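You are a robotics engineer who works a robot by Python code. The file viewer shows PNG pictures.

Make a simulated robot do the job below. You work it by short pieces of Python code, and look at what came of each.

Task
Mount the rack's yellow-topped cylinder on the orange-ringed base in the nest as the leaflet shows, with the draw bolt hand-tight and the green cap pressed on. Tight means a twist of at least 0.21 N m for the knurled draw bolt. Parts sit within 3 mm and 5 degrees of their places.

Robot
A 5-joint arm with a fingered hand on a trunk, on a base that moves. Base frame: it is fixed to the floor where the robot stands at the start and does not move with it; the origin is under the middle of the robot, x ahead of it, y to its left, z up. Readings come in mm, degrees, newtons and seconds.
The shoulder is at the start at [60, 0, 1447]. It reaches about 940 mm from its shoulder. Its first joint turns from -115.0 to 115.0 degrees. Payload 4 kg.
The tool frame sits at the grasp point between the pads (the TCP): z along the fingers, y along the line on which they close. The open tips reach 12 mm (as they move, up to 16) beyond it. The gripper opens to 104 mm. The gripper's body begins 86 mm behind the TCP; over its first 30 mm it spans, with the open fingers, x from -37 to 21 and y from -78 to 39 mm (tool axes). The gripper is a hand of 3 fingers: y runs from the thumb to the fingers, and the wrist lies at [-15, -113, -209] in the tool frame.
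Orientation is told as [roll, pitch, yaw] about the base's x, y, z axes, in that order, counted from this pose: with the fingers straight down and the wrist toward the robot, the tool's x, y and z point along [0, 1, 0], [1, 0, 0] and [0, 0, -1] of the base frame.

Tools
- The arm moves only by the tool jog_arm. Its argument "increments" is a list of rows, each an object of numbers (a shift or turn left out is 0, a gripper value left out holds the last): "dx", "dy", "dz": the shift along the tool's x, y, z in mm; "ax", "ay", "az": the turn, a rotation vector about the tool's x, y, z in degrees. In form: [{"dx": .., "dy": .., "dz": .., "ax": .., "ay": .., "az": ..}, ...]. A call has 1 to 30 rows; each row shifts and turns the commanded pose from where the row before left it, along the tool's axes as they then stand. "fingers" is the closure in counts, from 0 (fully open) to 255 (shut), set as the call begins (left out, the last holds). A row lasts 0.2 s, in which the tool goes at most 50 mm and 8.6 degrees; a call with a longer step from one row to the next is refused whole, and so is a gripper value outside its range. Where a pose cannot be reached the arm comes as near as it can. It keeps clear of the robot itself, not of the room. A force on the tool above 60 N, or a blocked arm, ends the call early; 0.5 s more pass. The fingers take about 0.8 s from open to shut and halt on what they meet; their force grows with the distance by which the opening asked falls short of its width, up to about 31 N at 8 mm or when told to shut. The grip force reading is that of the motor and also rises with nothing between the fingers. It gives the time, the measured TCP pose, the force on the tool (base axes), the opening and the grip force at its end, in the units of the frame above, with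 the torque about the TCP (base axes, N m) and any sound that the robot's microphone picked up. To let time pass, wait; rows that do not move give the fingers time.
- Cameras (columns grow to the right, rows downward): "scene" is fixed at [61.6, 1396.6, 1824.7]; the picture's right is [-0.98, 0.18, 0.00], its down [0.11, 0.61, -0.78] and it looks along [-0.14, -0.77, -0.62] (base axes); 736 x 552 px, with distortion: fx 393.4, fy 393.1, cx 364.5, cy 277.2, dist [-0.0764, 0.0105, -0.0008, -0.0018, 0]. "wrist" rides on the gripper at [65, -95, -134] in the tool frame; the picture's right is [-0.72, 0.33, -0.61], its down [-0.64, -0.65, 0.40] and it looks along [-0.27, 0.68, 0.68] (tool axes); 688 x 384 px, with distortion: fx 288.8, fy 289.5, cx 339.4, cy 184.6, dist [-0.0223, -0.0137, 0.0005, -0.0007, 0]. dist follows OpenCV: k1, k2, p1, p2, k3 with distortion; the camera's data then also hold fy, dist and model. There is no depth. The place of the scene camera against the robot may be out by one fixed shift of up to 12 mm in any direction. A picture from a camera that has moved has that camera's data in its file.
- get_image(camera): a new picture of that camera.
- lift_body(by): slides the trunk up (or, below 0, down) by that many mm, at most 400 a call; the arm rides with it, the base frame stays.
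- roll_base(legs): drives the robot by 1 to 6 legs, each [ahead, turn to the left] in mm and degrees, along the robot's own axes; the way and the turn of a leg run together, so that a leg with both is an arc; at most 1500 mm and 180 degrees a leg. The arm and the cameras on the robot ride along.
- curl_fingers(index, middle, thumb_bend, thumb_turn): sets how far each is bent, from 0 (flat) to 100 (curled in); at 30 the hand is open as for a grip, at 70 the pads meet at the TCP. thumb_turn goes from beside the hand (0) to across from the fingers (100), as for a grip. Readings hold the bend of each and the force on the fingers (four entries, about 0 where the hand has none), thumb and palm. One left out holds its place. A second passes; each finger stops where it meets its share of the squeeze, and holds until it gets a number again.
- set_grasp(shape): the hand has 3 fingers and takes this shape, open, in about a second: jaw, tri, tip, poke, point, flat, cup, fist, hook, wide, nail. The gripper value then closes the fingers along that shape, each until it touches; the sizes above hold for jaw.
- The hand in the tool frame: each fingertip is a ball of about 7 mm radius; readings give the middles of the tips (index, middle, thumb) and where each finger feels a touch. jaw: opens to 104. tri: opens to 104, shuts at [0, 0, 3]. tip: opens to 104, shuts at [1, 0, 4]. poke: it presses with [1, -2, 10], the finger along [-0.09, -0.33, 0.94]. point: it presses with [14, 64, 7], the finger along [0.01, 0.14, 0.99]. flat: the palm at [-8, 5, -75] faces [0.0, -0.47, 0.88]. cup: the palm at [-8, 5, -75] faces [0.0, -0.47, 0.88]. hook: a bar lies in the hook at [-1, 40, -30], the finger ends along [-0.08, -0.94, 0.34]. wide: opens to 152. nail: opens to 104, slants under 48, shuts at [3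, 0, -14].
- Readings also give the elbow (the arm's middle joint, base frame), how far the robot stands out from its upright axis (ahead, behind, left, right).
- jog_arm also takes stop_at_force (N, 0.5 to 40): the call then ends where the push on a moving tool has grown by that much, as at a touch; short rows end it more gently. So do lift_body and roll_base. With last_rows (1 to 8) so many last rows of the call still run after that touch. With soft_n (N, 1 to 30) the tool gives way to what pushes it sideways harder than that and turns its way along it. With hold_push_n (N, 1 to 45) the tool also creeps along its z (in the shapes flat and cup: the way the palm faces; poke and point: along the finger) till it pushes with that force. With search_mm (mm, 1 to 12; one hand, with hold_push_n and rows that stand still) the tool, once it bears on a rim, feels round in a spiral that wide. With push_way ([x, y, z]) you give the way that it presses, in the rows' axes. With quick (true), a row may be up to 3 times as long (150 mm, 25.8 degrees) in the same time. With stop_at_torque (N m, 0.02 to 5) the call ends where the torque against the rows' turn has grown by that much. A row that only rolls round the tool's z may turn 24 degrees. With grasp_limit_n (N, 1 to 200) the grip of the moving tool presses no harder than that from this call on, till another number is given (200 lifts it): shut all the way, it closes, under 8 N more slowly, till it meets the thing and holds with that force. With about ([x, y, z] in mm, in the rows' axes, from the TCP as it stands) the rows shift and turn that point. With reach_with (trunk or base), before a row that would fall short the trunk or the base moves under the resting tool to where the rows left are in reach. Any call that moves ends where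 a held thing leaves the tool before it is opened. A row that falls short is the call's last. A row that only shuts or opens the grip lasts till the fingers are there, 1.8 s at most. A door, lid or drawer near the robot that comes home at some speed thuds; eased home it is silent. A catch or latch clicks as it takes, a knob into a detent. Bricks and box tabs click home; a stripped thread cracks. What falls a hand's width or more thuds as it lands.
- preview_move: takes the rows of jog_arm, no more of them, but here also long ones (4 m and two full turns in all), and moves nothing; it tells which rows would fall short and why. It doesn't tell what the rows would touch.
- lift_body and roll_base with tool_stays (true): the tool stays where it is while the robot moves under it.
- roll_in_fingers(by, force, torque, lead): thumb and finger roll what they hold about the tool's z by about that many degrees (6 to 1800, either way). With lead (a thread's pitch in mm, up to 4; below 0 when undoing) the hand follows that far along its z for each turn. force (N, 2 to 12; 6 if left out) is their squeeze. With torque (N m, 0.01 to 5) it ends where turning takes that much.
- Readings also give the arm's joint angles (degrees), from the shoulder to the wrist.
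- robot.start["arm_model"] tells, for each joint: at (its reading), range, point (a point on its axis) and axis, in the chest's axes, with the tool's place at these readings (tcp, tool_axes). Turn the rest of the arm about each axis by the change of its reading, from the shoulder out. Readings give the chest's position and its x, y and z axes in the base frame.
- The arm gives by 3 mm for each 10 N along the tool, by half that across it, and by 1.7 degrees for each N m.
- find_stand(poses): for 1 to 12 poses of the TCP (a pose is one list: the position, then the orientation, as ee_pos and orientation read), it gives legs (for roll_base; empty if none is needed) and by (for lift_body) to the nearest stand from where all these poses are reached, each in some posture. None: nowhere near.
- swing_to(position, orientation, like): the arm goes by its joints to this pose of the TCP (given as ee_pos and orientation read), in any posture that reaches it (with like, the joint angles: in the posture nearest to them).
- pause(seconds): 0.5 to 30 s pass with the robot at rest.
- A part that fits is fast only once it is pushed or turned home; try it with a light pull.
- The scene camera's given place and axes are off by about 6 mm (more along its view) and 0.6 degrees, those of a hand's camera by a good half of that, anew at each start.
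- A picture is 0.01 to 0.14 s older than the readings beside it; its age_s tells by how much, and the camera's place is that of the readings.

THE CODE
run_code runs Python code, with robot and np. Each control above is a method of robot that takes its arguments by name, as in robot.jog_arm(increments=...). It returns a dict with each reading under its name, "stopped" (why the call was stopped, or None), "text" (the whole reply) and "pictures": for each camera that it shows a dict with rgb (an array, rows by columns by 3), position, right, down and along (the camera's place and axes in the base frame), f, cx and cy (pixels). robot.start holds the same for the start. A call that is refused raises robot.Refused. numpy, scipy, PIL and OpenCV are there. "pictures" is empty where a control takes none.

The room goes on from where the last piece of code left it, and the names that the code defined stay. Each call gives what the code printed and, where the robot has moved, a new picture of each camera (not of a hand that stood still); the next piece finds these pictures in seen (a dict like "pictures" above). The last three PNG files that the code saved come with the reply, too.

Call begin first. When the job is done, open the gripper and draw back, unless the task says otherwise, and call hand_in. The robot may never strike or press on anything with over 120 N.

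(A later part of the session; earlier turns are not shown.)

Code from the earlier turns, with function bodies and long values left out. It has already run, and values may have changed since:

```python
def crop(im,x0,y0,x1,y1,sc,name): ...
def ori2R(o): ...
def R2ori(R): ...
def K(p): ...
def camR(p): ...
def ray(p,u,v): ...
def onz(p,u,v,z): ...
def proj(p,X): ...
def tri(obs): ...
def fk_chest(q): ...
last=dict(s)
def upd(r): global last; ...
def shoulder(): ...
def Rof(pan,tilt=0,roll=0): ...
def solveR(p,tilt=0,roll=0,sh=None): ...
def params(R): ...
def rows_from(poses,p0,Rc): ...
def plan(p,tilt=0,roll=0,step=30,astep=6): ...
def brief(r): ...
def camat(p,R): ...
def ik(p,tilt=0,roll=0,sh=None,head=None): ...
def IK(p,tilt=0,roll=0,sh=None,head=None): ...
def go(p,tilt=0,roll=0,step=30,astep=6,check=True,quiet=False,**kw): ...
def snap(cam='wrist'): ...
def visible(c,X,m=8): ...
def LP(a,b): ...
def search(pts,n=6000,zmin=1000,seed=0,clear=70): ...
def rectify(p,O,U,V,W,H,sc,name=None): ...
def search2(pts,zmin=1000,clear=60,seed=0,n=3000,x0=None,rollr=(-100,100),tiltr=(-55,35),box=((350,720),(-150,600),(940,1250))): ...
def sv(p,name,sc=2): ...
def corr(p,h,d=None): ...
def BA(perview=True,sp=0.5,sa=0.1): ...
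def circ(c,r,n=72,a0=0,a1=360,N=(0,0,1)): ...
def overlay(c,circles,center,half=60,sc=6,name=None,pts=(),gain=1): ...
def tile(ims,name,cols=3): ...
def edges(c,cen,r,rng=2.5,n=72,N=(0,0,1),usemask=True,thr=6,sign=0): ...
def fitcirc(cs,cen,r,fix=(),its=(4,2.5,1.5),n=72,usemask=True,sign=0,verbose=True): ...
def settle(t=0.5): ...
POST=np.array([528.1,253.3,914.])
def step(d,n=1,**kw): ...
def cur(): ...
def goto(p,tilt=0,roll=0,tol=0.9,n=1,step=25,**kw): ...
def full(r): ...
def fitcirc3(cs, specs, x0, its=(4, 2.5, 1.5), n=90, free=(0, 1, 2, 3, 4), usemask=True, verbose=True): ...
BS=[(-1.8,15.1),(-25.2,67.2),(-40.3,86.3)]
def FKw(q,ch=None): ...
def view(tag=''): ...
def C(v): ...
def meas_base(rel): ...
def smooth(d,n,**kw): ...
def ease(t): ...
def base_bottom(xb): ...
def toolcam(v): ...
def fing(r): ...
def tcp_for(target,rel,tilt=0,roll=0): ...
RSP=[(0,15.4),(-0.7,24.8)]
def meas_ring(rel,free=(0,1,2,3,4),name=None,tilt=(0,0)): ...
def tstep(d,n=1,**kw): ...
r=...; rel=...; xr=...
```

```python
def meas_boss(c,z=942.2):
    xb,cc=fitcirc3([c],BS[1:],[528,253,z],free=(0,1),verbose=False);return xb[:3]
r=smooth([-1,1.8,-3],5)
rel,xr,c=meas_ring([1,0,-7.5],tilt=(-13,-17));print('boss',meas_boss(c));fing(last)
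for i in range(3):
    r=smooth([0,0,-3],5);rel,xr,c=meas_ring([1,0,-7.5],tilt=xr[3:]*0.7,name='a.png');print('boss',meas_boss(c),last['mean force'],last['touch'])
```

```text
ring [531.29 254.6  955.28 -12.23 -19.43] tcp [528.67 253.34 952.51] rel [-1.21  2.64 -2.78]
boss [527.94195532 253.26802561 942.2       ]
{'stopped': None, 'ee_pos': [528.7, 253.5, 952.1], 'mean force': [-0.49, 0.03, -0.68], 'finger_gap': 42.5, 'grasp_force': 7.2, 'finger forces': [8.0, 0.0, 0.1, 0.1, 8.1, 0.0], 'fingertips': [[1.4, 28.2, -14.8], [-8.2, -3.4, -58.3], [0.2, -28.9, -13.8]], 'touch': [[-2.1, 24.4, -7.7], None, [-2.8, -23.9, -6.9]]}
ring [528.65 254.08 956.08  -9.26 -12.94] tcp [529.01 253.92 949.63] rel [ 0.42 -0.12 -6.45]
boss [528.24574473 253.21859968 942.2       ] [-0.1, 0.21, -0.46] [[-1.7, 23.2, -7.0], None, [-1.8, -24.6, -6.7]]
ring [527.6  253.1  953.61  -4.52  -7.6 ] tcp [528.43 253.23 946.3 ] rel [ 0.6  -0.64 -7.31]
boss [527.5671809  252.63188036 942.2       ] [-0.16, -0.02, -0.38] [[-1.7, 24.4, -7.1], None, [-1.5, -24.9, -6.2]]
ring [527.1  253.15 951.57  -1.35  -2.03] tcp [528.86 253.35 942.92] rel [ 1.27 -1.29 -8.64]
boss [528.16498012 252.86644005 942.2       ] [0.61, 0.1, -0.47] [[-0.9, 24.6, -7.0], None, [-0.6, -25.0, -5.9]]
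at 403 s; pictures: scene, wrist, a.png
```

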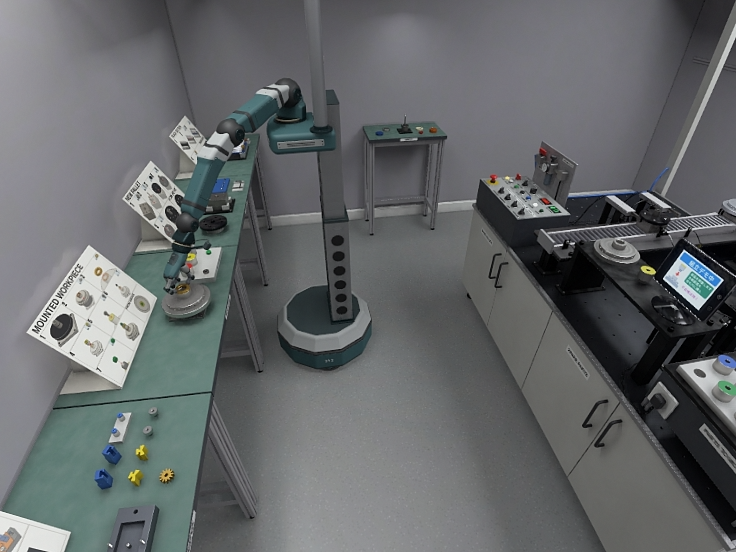

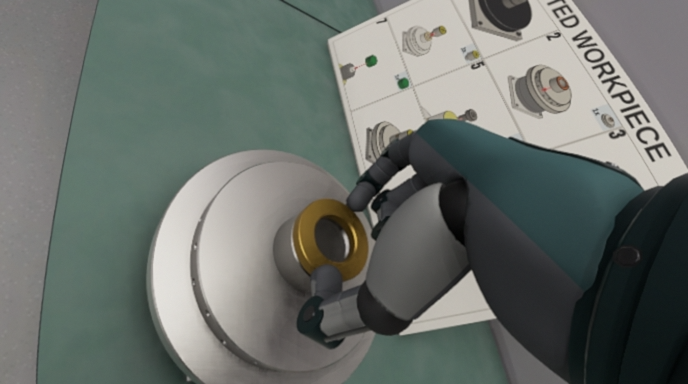

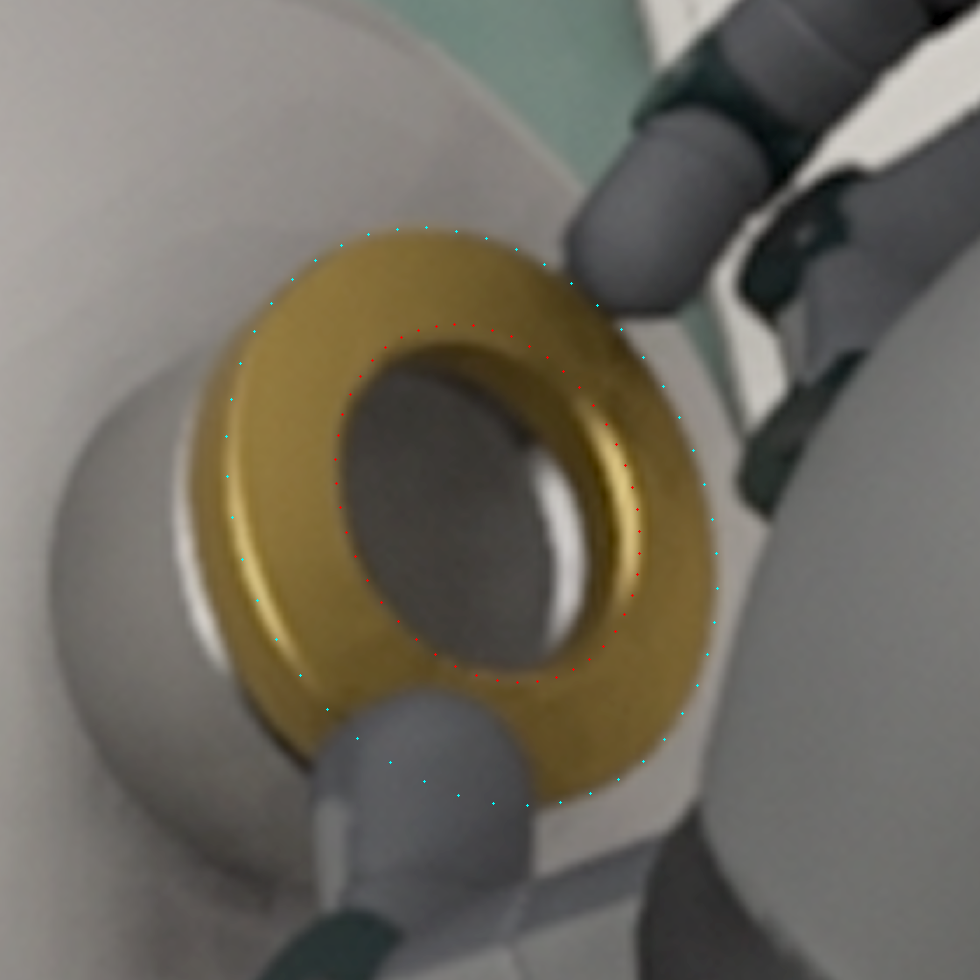

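```python
r=step([0.3,-0.1,-3],6,stop_at_force=2);r=settle();fing(r)
rel,xr,c=meas_ring([1,-0.5,-8.8],free=(0,1,2));b=meas_boss(c);print('boss',b,'diff',xr[:3]-b)
r=upd(robot.jog_arm(increments=[{}]*4,fingers=128));fing(r)
r=upd(robot.jog_arm(increments=[{}]*3,fingers=110))
r=smooth([0,0,50],10)
r=go([575,225,1020],8,0,quiet=True);c1=C(view('s3'))
xb,cc=fitcirc3([c1],BS[1:],[528,253,942.2],free=(0,1));xr,cc2=fitcirc3([c1],RSP,[528,253,950.2],free=(0,1))
overlay(c1,cc2+[(POST,14.3)],xr[:3],50,9,'a.png',gain=1.3);
```

```text
{'stopped': None, 'ee_pos': [530.2, 254.8, 942.3], 'mean force': [-0.37, -0.38, 1.01], 'finger_gap': 41.7, 'grasp_force': 6.8, 'finger forces': [8.4, 0.0, 0.1, 0.0, 8.3, 0.0], 'fingertips': [[0.6, 27.5, -13.7], [-8.2, -3.4, -58.3], [2.2, -28.0, -14.5]], 'touch': [[-1.4, 23.4, -8.4], None, [-1.0, -25.4, -6.6]]}
ring [527.76 253.89 951.29   0.     0.  ] tcp [529.62 253.42 942.48] rel [ 1.77 -0.82 -8.81]
boss [528.18909504 253.86966645 942.2       ] diff [-0.42798431  0.02134963  9.09344531]
{'stopped': None, 'ee_pos': [530.3, 254.8, 942.0], 'mean force': [-0.19, 0.22, 0.55], 'finger_gap': 52.7, 'grasp_force': 0.1, 'finger forces': [0.0, 0.0, 0.0, 0.0, 0.1, 0.0], 'fingertips': [[0.2, 32.6, -11.3], [-9.4, -4.5, -47.3], [0.5, -34.3, -12.3]], 'touch': None}
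[527.81 253.55 942.2    0.     0.  ] n [89, 90] mad 0.25
[528.58 254.2  950.2    0.     0.  ] n [80, 87] mad 0.28
at 412 s; pictures: scene, wrist, a.png
```

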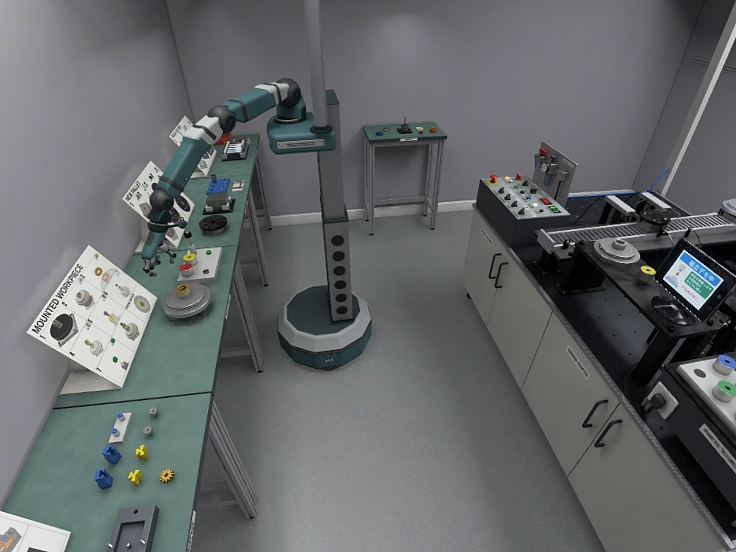

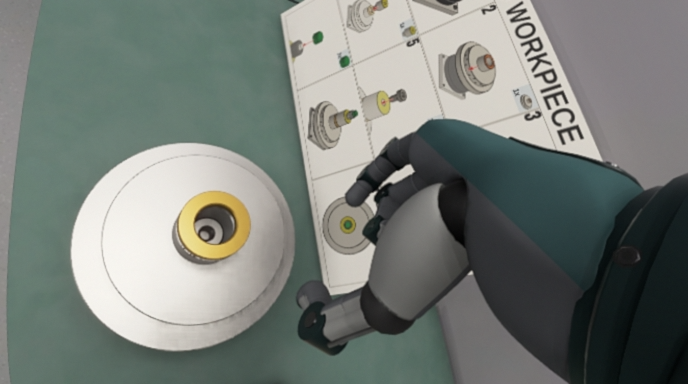

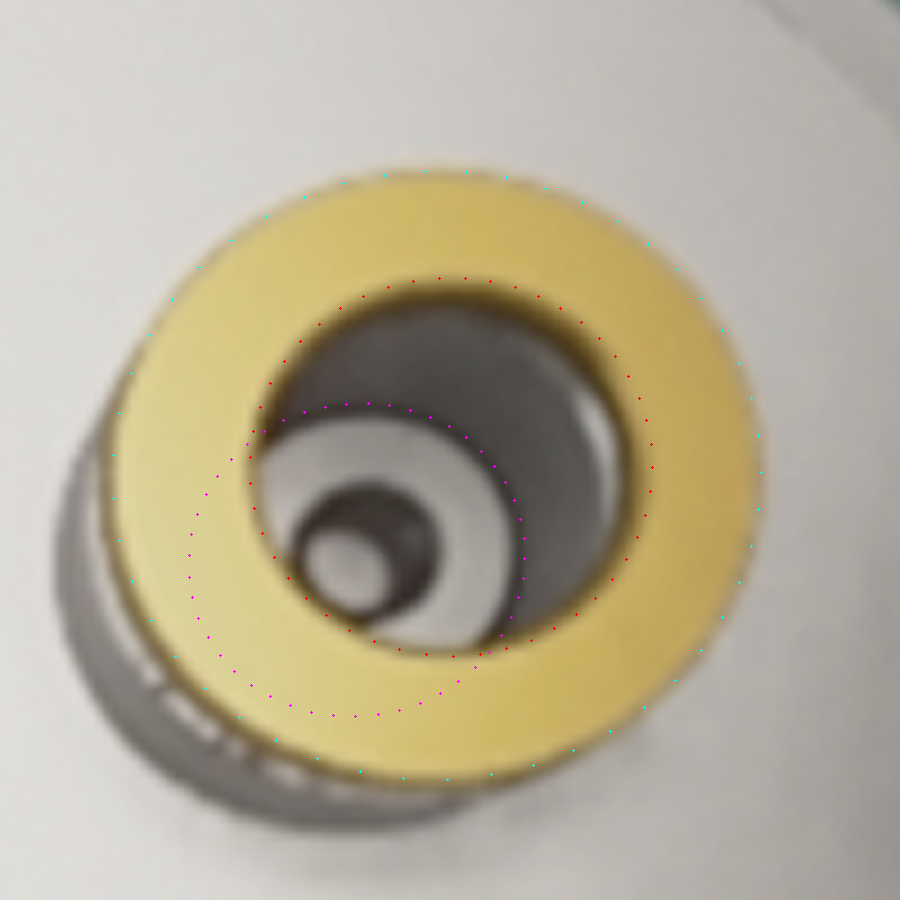

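```python
r=go([550,120,1050],0,0,quiet=True)
upd(robot.set_grasp(shape='tri'));upd(robot.jog_arm(increments=[{}],fingers=85))
r=go([557.3,-7.7,1050],quiet=True)
r=goto([557.3,-7.7,940],step=12,stop_at_force=5);c=C(view('y1'))
YS=[(0,7.24),(0,24.3)]
xy,cc=fitcirc3([c],YS,[557.5,-7.7,910],free=(0,1));print(c['p'],c['R'].T@(xy[:3]-c['p']));overlay(c,cc,xy[:3],70,7,'a.png');
```

```text
{'stopped': None, 'ee_pos': [557.0, -7.1, 940.4], 'orientation': [0.1, -0.4, 31.4], 'contact_force': [0.1, 0.1, -0.2], 'moment': [-0.03, 0.0, -0.02], 'finger_gap': 69.0, 'grasp_force': 0.1, 'joint angles': [-32.2, 76.8, 0.0, 91.1, 0.0, -25.1, 0.4]}
[557.11  -8.28 910.     0.     0.  ] n [78, 73] mad 0.02
[557.51625247  -7.23509766 939.92781127] [-0.73048435 -1.09976845 29.91963329]
at 424 s; pictures: scene, wrist, a.png
```

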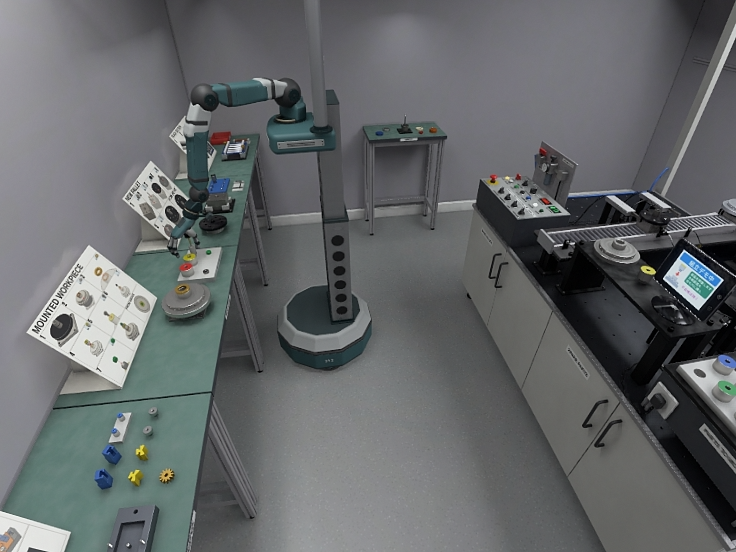

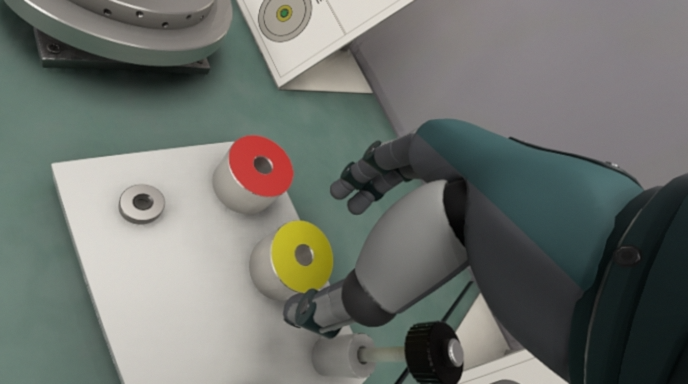

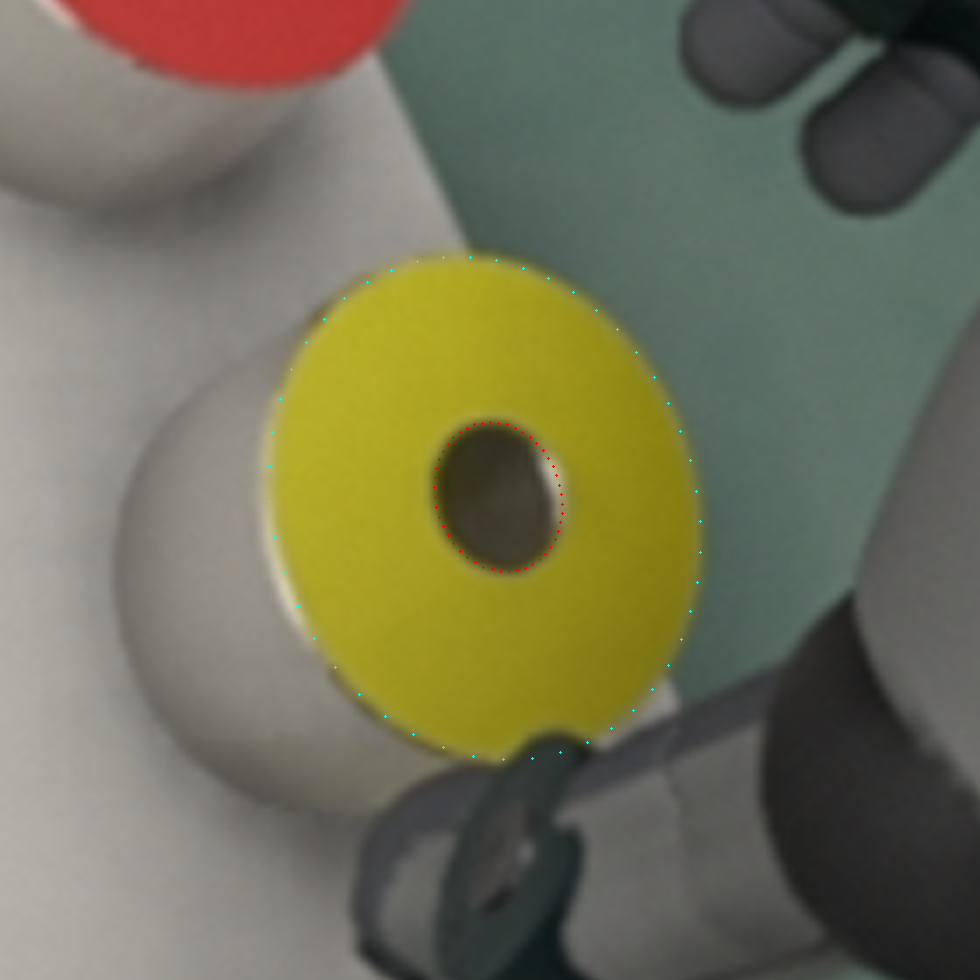

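```python
r=goto([557.2,-8.1,900],step=8,stop_at_force=5)
def meas_cyl(rel,free=(0,1,2,3,4),name=None,tilt=(0,0)):
    c=C(view('y'));x_,cc=fitcirc3([c],YS,[*(c['p']+c['R']@np.array(rel)),*tilt],usemask=True,free=free,its=(4,2.5,1.5),verbose=False);rel=c['R'].T@(x_[:3]-c['p'])
    print('cyl',np.round(x_,2),'tcp',np.round(c['p'],2),'rel',np.round(rel,2),last['mean force'])
    if name: overlay(c,cc+[(cc[0][0]-36*cc[0][2],24.8,cc[0][2])],x_[:3]-[0,0,20],80,6,name,gain=1.2)
    return rel,x_,c
rel,xy,c=meas_cyl([0,0,-10],free=(0,1))
rel,xy,c=meas_cyl([0,0,-10])
r=upd(robot.jog_arm(increments=[{}]*6,fingers=255,grasp_limit_n=20));fing(r)
rel,xy,c=meas_cyl(rel)
r=smooth([0,0,12],8,stop_at_force=10);print(r['stopped']);rel,xy,c=meas_cyl(rel)
r=smooth([0,0,25],10,stop_at_force=10);print(r['stopped']);rel,xy,c=meas_cyl(rel,name='a.png');fing(last)
```

```text
{'stopped': None, 'ee_pos': [556.3, -6.4, 900.3], 'orientation': [0.1, 0.1, 31.3], 'contact_force': [-0.2, -0.9, -0.8], 'moment': [-0.01, 0.0, 0.03], 'finger_gap': 69.0, 'grasp_force': 0.0, 'joint angles': [-32.2, 83.2, 0.0, 85.0, 0.0, -25.1, 0.1]}
cyl [556.83  -7.72 910.37   0.     0.  ] tcp [556.62  -7.4  900.37] rel [ -0.36  -0.01 -10.  ] [0.08, 0.03, 0.1]
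cyl [556.11  -7.72 910.98   0.77   1.4 ] tcp [556.62  -7.43 900.43] rel [  0.04  -0.61 -10.55] [0.0, -0.19, -0.21]
{'stopped': None, 'ee_pos': [556.4, -6.3, 900.3], 'mean force': [0.14, 0.18, -0.06], 'finger_gap': 40.4, 'grasp_force': 19.4, 'finger forces': [8.8, 10.1, 0.1, 0.0, 17.7, 0.0], 'fingertips': [[9.3, 28.0, 4.6], [-8.9, 27.3, 4.1], [0.5, -29.4, 2.9]], 'touch': [[7.2, 24.0, 3.6], [-7.2, 23.3, 3.5], [-0.1, -25.8, 3.2]]}
cyl [554.53  -8.28 910.51   0.8    1.38] tcp [556.39  -7.45 899.98] rel [  0.28  -2.04 -10.52] [0.33, 0.55, -0.04]
None
cyl [554.51  -8.63 921.64   1.54   1.84] tcp [556.5   -7.62 911.11] rel [  0.18  -2.25 -10.52] [0.04, -0.07, -1.83]
None
cyl [554.12  -9.31 947.7    1.42   2.04] tcp [556.4   -8.34 936.85] rel [  0.35  -2.47 -10.85] [-0.04, -0.31, -2.07]
{'stopped': None, 'ee_pos': [556.6, -7.4, 936.7], 'mean force': [-0.04, -0.31, -2.07], 'finger_gap': 40.2, 'grasp_force': 20.2, 'finger forces': [8.6, 9.9, 0.0, 0.1, 17.7, 0.0], 'fingertips': [[9.3, 28.0, 4.6], [-8.9, 27.3, 4.1], [0.5, -29.4, 2.9]], 'touch': [[7.7, 23.5, 3.5], [-7.0, 23.5, 3.8], [1.1, -25.2, 3.0]]}
at 436 s; pictures: scene, wrist, a.png
```

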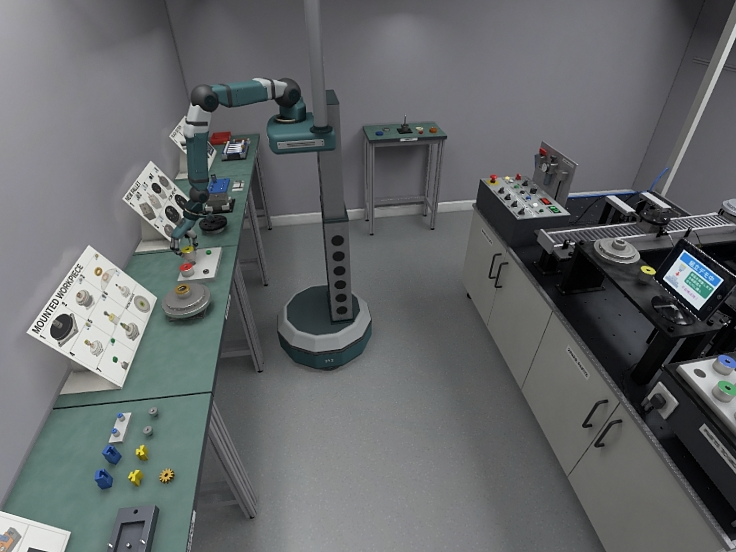

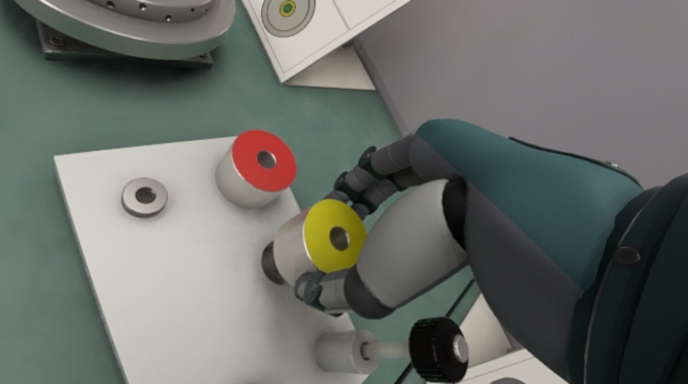

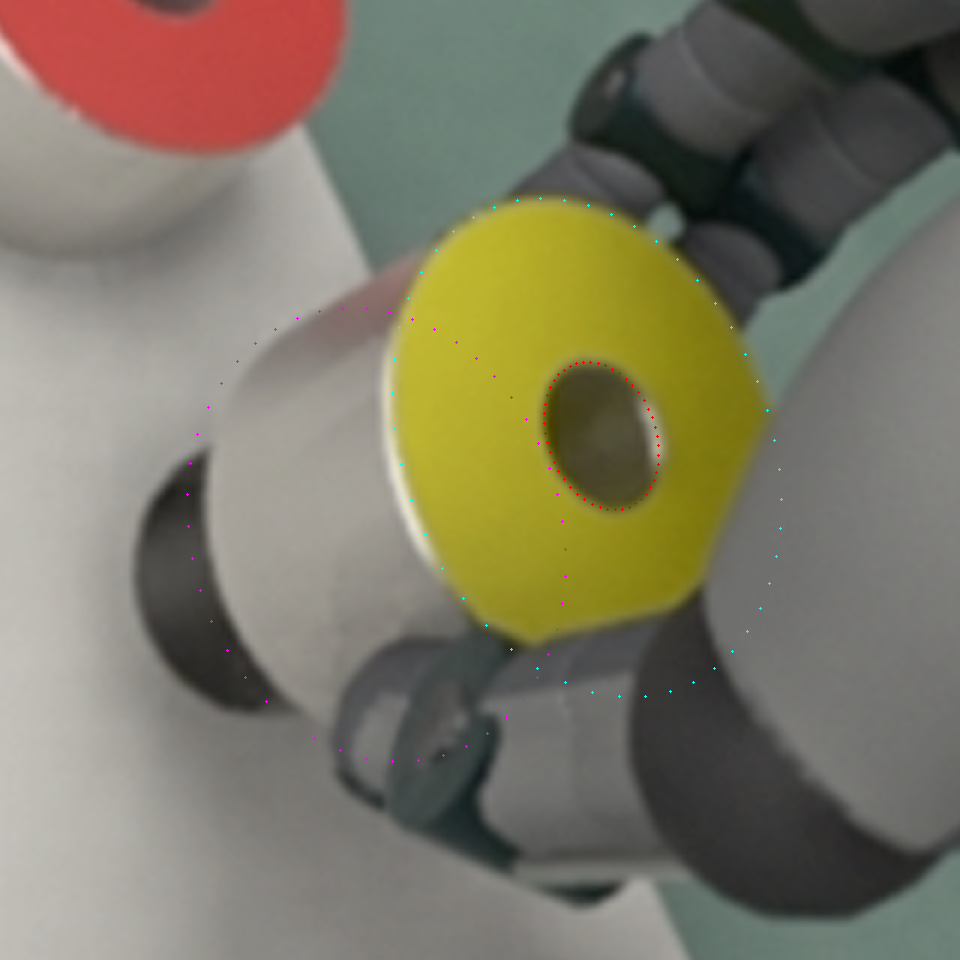

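```python
rel0,_,_=meas_cyl([0,-1.8,-10],free=(0,1))
r=smooth([0,0,1020-cur()[0][2]],14)
p=tcp_for([528,253.4,0],[0,-1.2,0]);d=np.r_[p[:2]-cur()[0][:2],0]
r=smooth(d,24);rel,xy,c=meas_cyl(rel0,free=(0,1));b=meas_boss(c);print('boss',b)
overlay(c,[(b,24.5),(b+[0,0,8],24.8),(b+[0,0,8],15.4)],b+[0,0,30],100,5,'a.png');
```

```text
cyl [555.07  -9.35 946.82   0.     0.  ] tcp [556.4   -8.34 936.82] rel [ -0.17  -1.68 -10.  ] [-0.33, -0.58, -2.26]
cyl [ 527.51  252.05 1030.3     0.      0.  ] tcp [ 528.5   253.4  1020.29] rel [ -0.07  -1.73 -10.  ] [0.29, 0.09, -1.77]
boss [527.95295556 252.90500781 942.2       ]
at 445 s; pictures: scene, wrist, a.png
```

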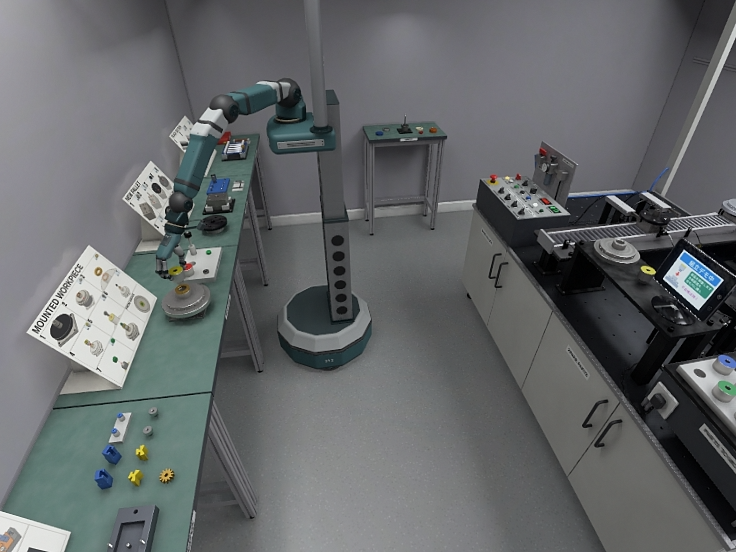

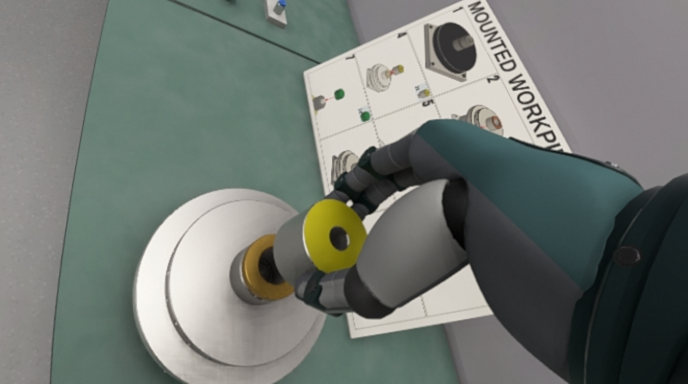

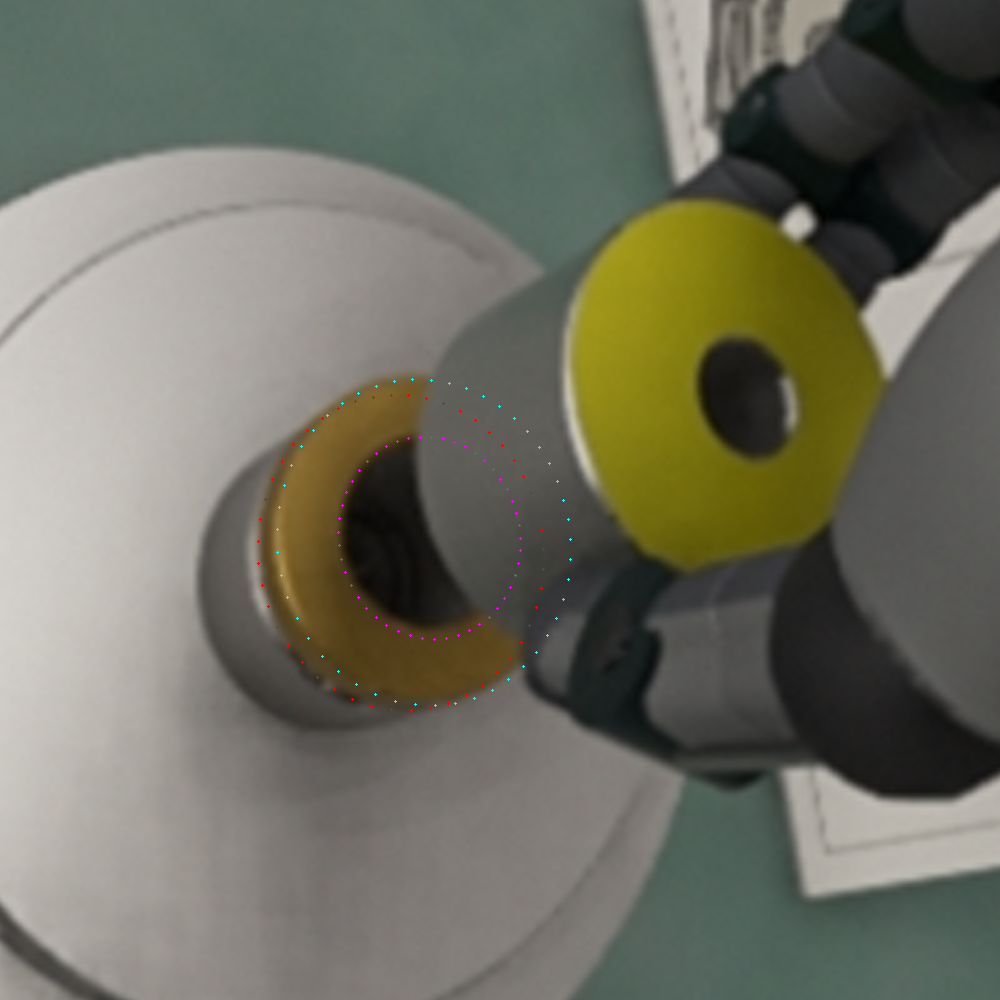

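```python
r=smooth([1.0,0.5,-16],10,stop_at_force=3);print(r['stopped']);rel,xy,c=meas_cyl(rel0,free=(0,1));print('boss',meas_boss(c))
for i in range(8):
    r=step([0,0,-4],4,stop_at_force=3);rel,xy,c=meas_cyl(rel0,free=(0,1));print('boss',np.round(meas_boss(c),2),r['stopped'],last['moment'])
    if r['stopped'] or last['mean force'][2]>0.5: break
overlay(c,[(b,24.5),(b+[0,0,8],24.8)],b+[0,0,30],100,5,'a.png');
```

```text
None
cyl [ 529.44  253.97 1013.8     0.      0.  ] tcp [ 530.45  255.33 1003.79] rel [ -0.07  -1.77 -10.  ] [-0.26, 0.17, -2.22]
boss [528.10456033 253.33380477 942.2       ]
cyl [ 529.61  253.37 1009.85    0.      0.  ] tcp [530.61 254.61 999.84] rel [ -0.    -1.66 -10.  ] [-0.29, -0.05, -2.19]
boss [528.11 252.75 942.2 ] None [0.01, -0.05, 0.01]
cyl [ 528.48  253.77 1006.31    0.      0.  ] tcp [529.72 254.72 996.3 ] rel [  0.38  -1.59 -10.  ] [-0.21, 0.04, -1.93]
boss [528.07 253.01 942.2 ] None [0.01, 0.01, 0.01]
cyl [ 528.79  253.48 1000.86    0.      0.  ] tcp [530.02 254.44 990.85] rel [  0.36  -1.58 -10.  ] [-0.03, 0.09, -1.42]
boss [528.49 253.1  942.2 ] None [0.01, -0.01, 0.02]
cyl [528.59 253.83 997.27   0.     0.  ] tcp [529.81 254.85 987.26] rel [  0.3   -1.63 -10.  ] [0.19, 0.01, -1.88]
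boss [527.78 252.86 942.2 ] None [0.03, -0.02, 0.02]
cyl [528.87 253.67 996.37   0.     0.  ] tcp [530.06 254.71 986.36] rel [  0.26  -1.63 -10.  ] [0.33, -0.47, -1.07]
boss [527.88 252.49 942.2 ] stopped in row 4: the force on the tool changed by as much as was asked; the commanded pose now lies on the row's line, as far along as the tool got [-0.02, -0.02, -0.02]
at 456 s; pictures: scene, wrist, a.png
```

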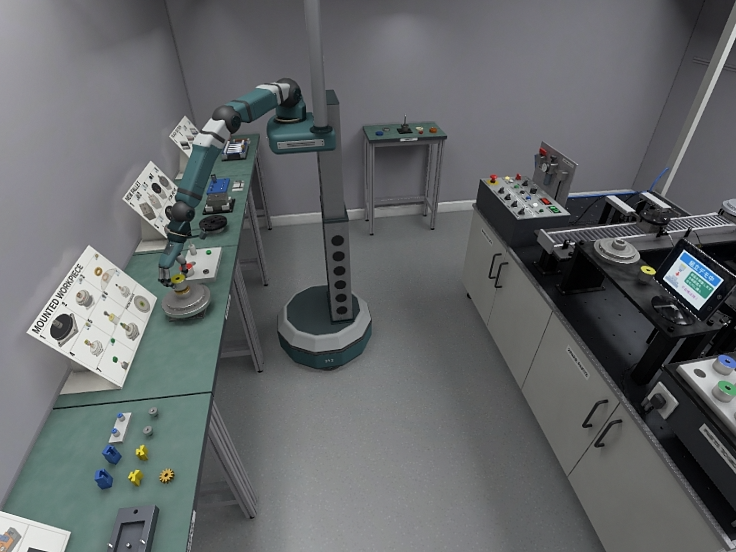

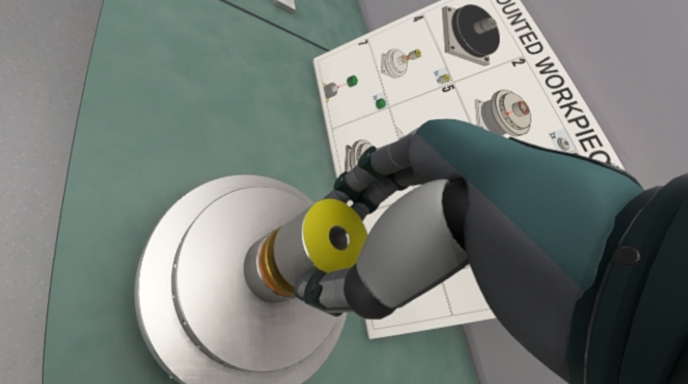

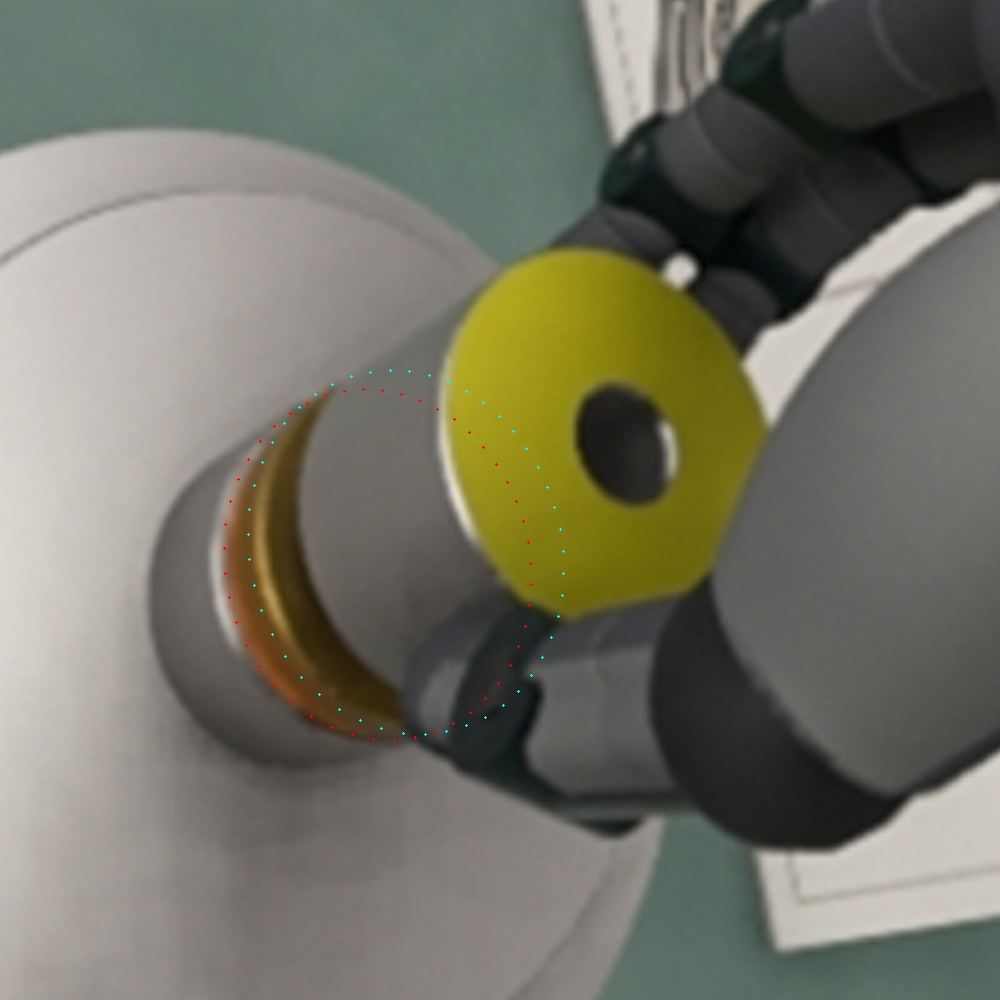

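```python
r=step([-1.2,-0.6,0],2);rel,xy,c=meas_cyl(rel0,free=(0,1));print('boss',np.round(meas_boss(c),2))
for i in range(5):
    r=step([0,0,-3],4,stop_at_force=4);rel,xy,c=meas_cyl(rel0,free=(0,1));print('boss',np.round(meas_boss(c),2),r['stopped'],last['moment'])
    if r['stopped'] or last['mean force'][2]>1: break
b=meas_boss(c);overlay(c,[(b,24.5),(b+[0,0,8],24.8)],b+[0,0,30],100,5,'a.png');
```

```text
cyl [528.1  252.54 996.09   0.     0.  ] tcp [529.29 253.56 986.08] rel [  0.28  -1.61 -10.  ] [-0.05, 0.01, -2.15]
boss [528.02 252.38 942.2 ]
cyl [527.16 252.08 992.72   0.     0.  ] tcp [528.26 253.2  982.7 ] rel [  0.15  -1.63 -10.  ] [-0.36, -0.12, -1.8]
boss [527.64 252.35 942.2 ] None [-0.01, 0.04, 0.04]
cyl [527.77 253.14 990.52   0.     0.  ] tcp [528.29 254.34 980.51] rel [ -0.34  -1.34 -10.  ] [-0.92, -0.24, -1.9]
boss [527.86 252.97 942.2 ] None [-0.06, 0.05, -0.03]
cyl [527.86 252.93 988.14   0.     0.  ] tcp [528.53 253.98 978.13] rel [ -0.13  -1.31 -10.  ] [-0.31, -0.51, -1.66]
boss [528.07 252.89 942.2 ] None [-0.01, 0.01, 0.0]
cyl [527.14 252.86 986.6    0.     0.  ] tcp [528.1  253.76 976.59] rel [  0.17  -1.34 -10.  ] [-1.07, 0.26, 0.48]
boss [528.12 253.11 942.2 ] None [0.05, -0.06, 0.0]
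cyl [526.97 253.31 986.69   0.     0.  ] tcp [527.96 254.26 976.69] rel [  0.16  -1.39 -10.  ] [-0.35, -0.08, 1.35]
boss [528.05 253.56 942.2 ] stopped in row 3: the force on the tool changed by as much as was asked; the commanded pose now lies on the row's line, as far along as the tool got [0.03, -0.02, -0.02]
at 466 s; pictures: scene, wrist, a.png
```

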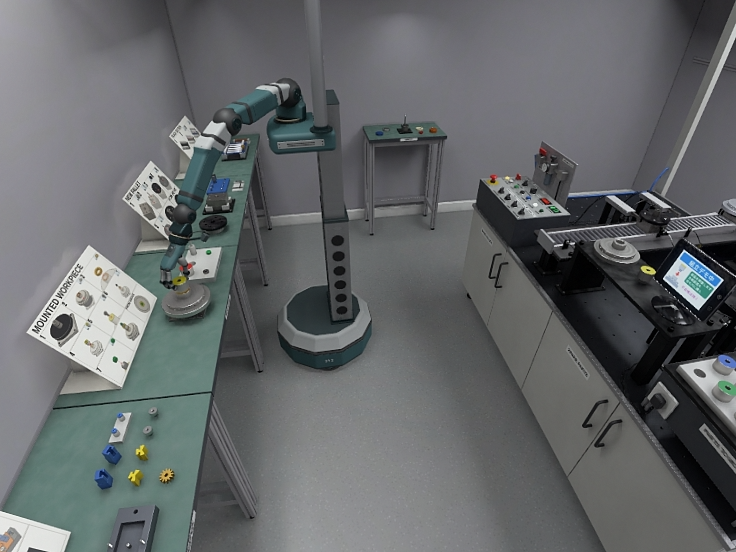

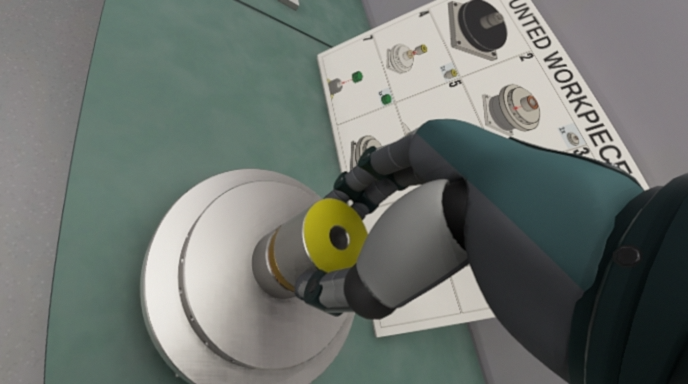

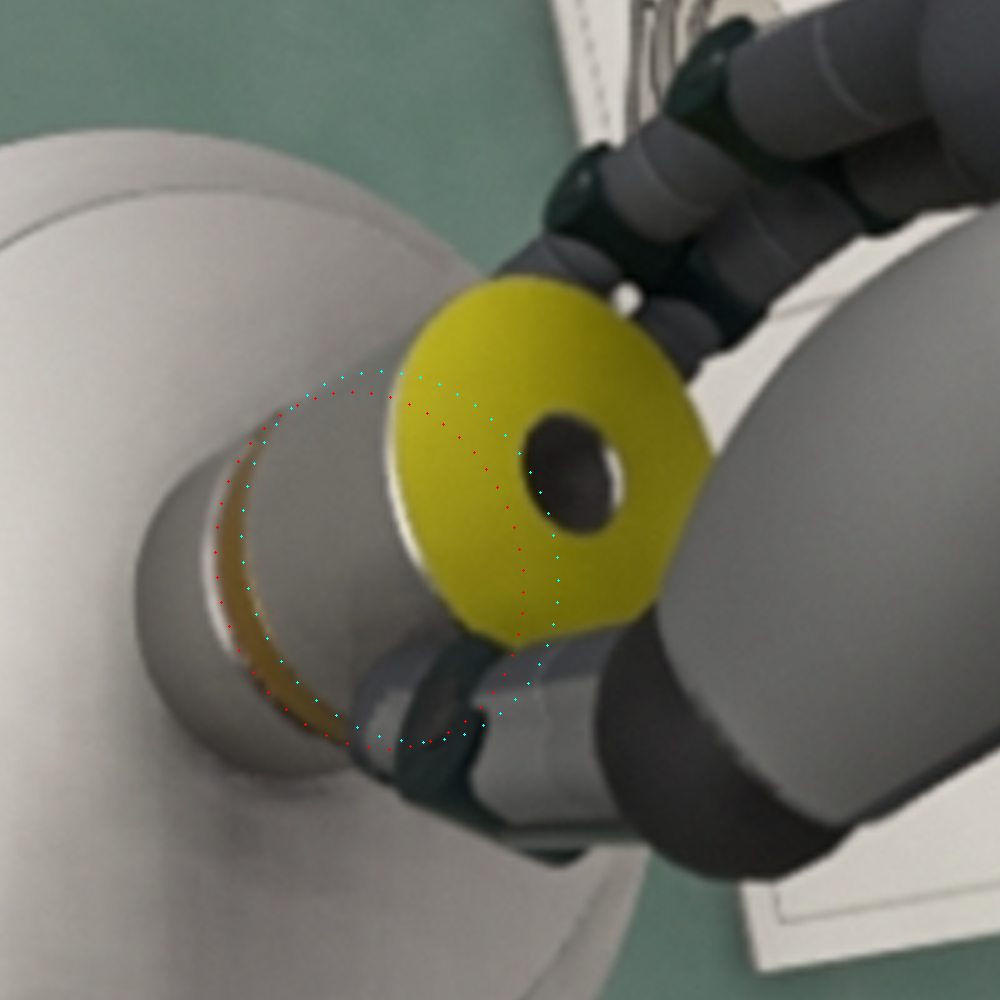

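```python
r=upd(robot.jog_arm(increments=[{}]*8,hold_push_n=6));fing(r)
r=step([0,0,1.5],2)
r=upd(robot.jog_arm(increments=[{}]*4,fingers=85));c=C(view('y2'))
xy,cc=fitcirc3([c],YS,[527.5,253,986.6],free=(0,1));print(meas_boss(c))
r=smooth([0,0,55],10)
r=go([570,215,1060],5,0,quiet=True);c1=C(view('y3'));xy,cc=fitcirc3([c1],YS,[527.5,253,986.6],free=(0,1));print(meas_boss(c1));overlay(c1,cc,xy[:3],70,7,'a.png')
r=go([490,66,1040],quiet=True)
upd(robot.set_grasp(shape='nail'));r=upd(robot.jog_arm(increments=[{}]*4,fingers=170));fing(r)
BUSH=np.array([487.3,65.6,882.65])
p=tcp_for(BUSH,[1.5,-0.3,0]);r=goto([p[0],p[1],910],step=15,stop_at_force=5)
c=C(view('b1'));BU=[(0,5.34),(-0.5,11.9)]
xq,cc=fitcirc3([c],BU,BUSH,free=(0,1),its=(3,2,1.5));print(c['R'].T@(xq[:3]-c['p']));overlay(c,cc,xq[:3],40,12,'b.png',gain=1.3);
```

```text
{'stopped': None, 'ee_pos': [528.4, 255.0, 976.5], 'mean force': [-0.68, -0.35, 3.44], 'finger_gap': 39.6, 'grasp_force': 19.8, 'finger forces': [10.1, 10.2, 0.0, 0.1, 19.8, 0.0], 'fingertips': [[9.3, 28.0, 4.6], [-7.9, 28.1, 4.2], [0.6, -29.1, 3.3]], 'touch': [[7.4, 23.9, 4.5], [-7.1, 23.1, 3.5], [0.8, -24.6, 3.8]]}
[527.21 253.24 986.6    0.     0.  ] n [54, 29] mad 0.07
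[528.15691121 253.29651745 942.2       ]
[527.77 253.19 986.6    0.     0.  ] n [90, 86] mad 0.24
[527.95221046 253.30702341 942.2       ]
{'stopped': None, 'ee_pos': [491.3, 65.6, 1040.8], 'mean force': [0.16, 0.09, 0.1], 'finger_gap': 34.7, 'grasp_force': 0.2, 'finger forces': [0.0, 0.1, 0.1, 0.0, 0.0, 0.1], 'fingertips': [[1.9, 24.0, -13.6], [-9.0, -4.0, -48.0], [0.9, -24.7, -14.2]], 'touch': None}
{'stopped': None, 'ee_pos': [488.9, 64.6, 909.8], 'orientation': [0.3, 0.1, 41.4], 'contact_force': [0.2, 0.9, -0.3], 'moment': [0.02, 0.0, 0.01], 'finger_gap': 34.8, 'grasp_force': 0.0, 'joint angles': [-42.3, 81.2, 0.0, 88.5, 0.0, -26.6, 0.4]}
[487.9   66.21 882.65   0.     0.  ] n [85, 69] mad 0.25
[ 1.03553371  0.72790163 27.33225694]
at 487 s; pictures: scene, wrist, a.png, b.png
```

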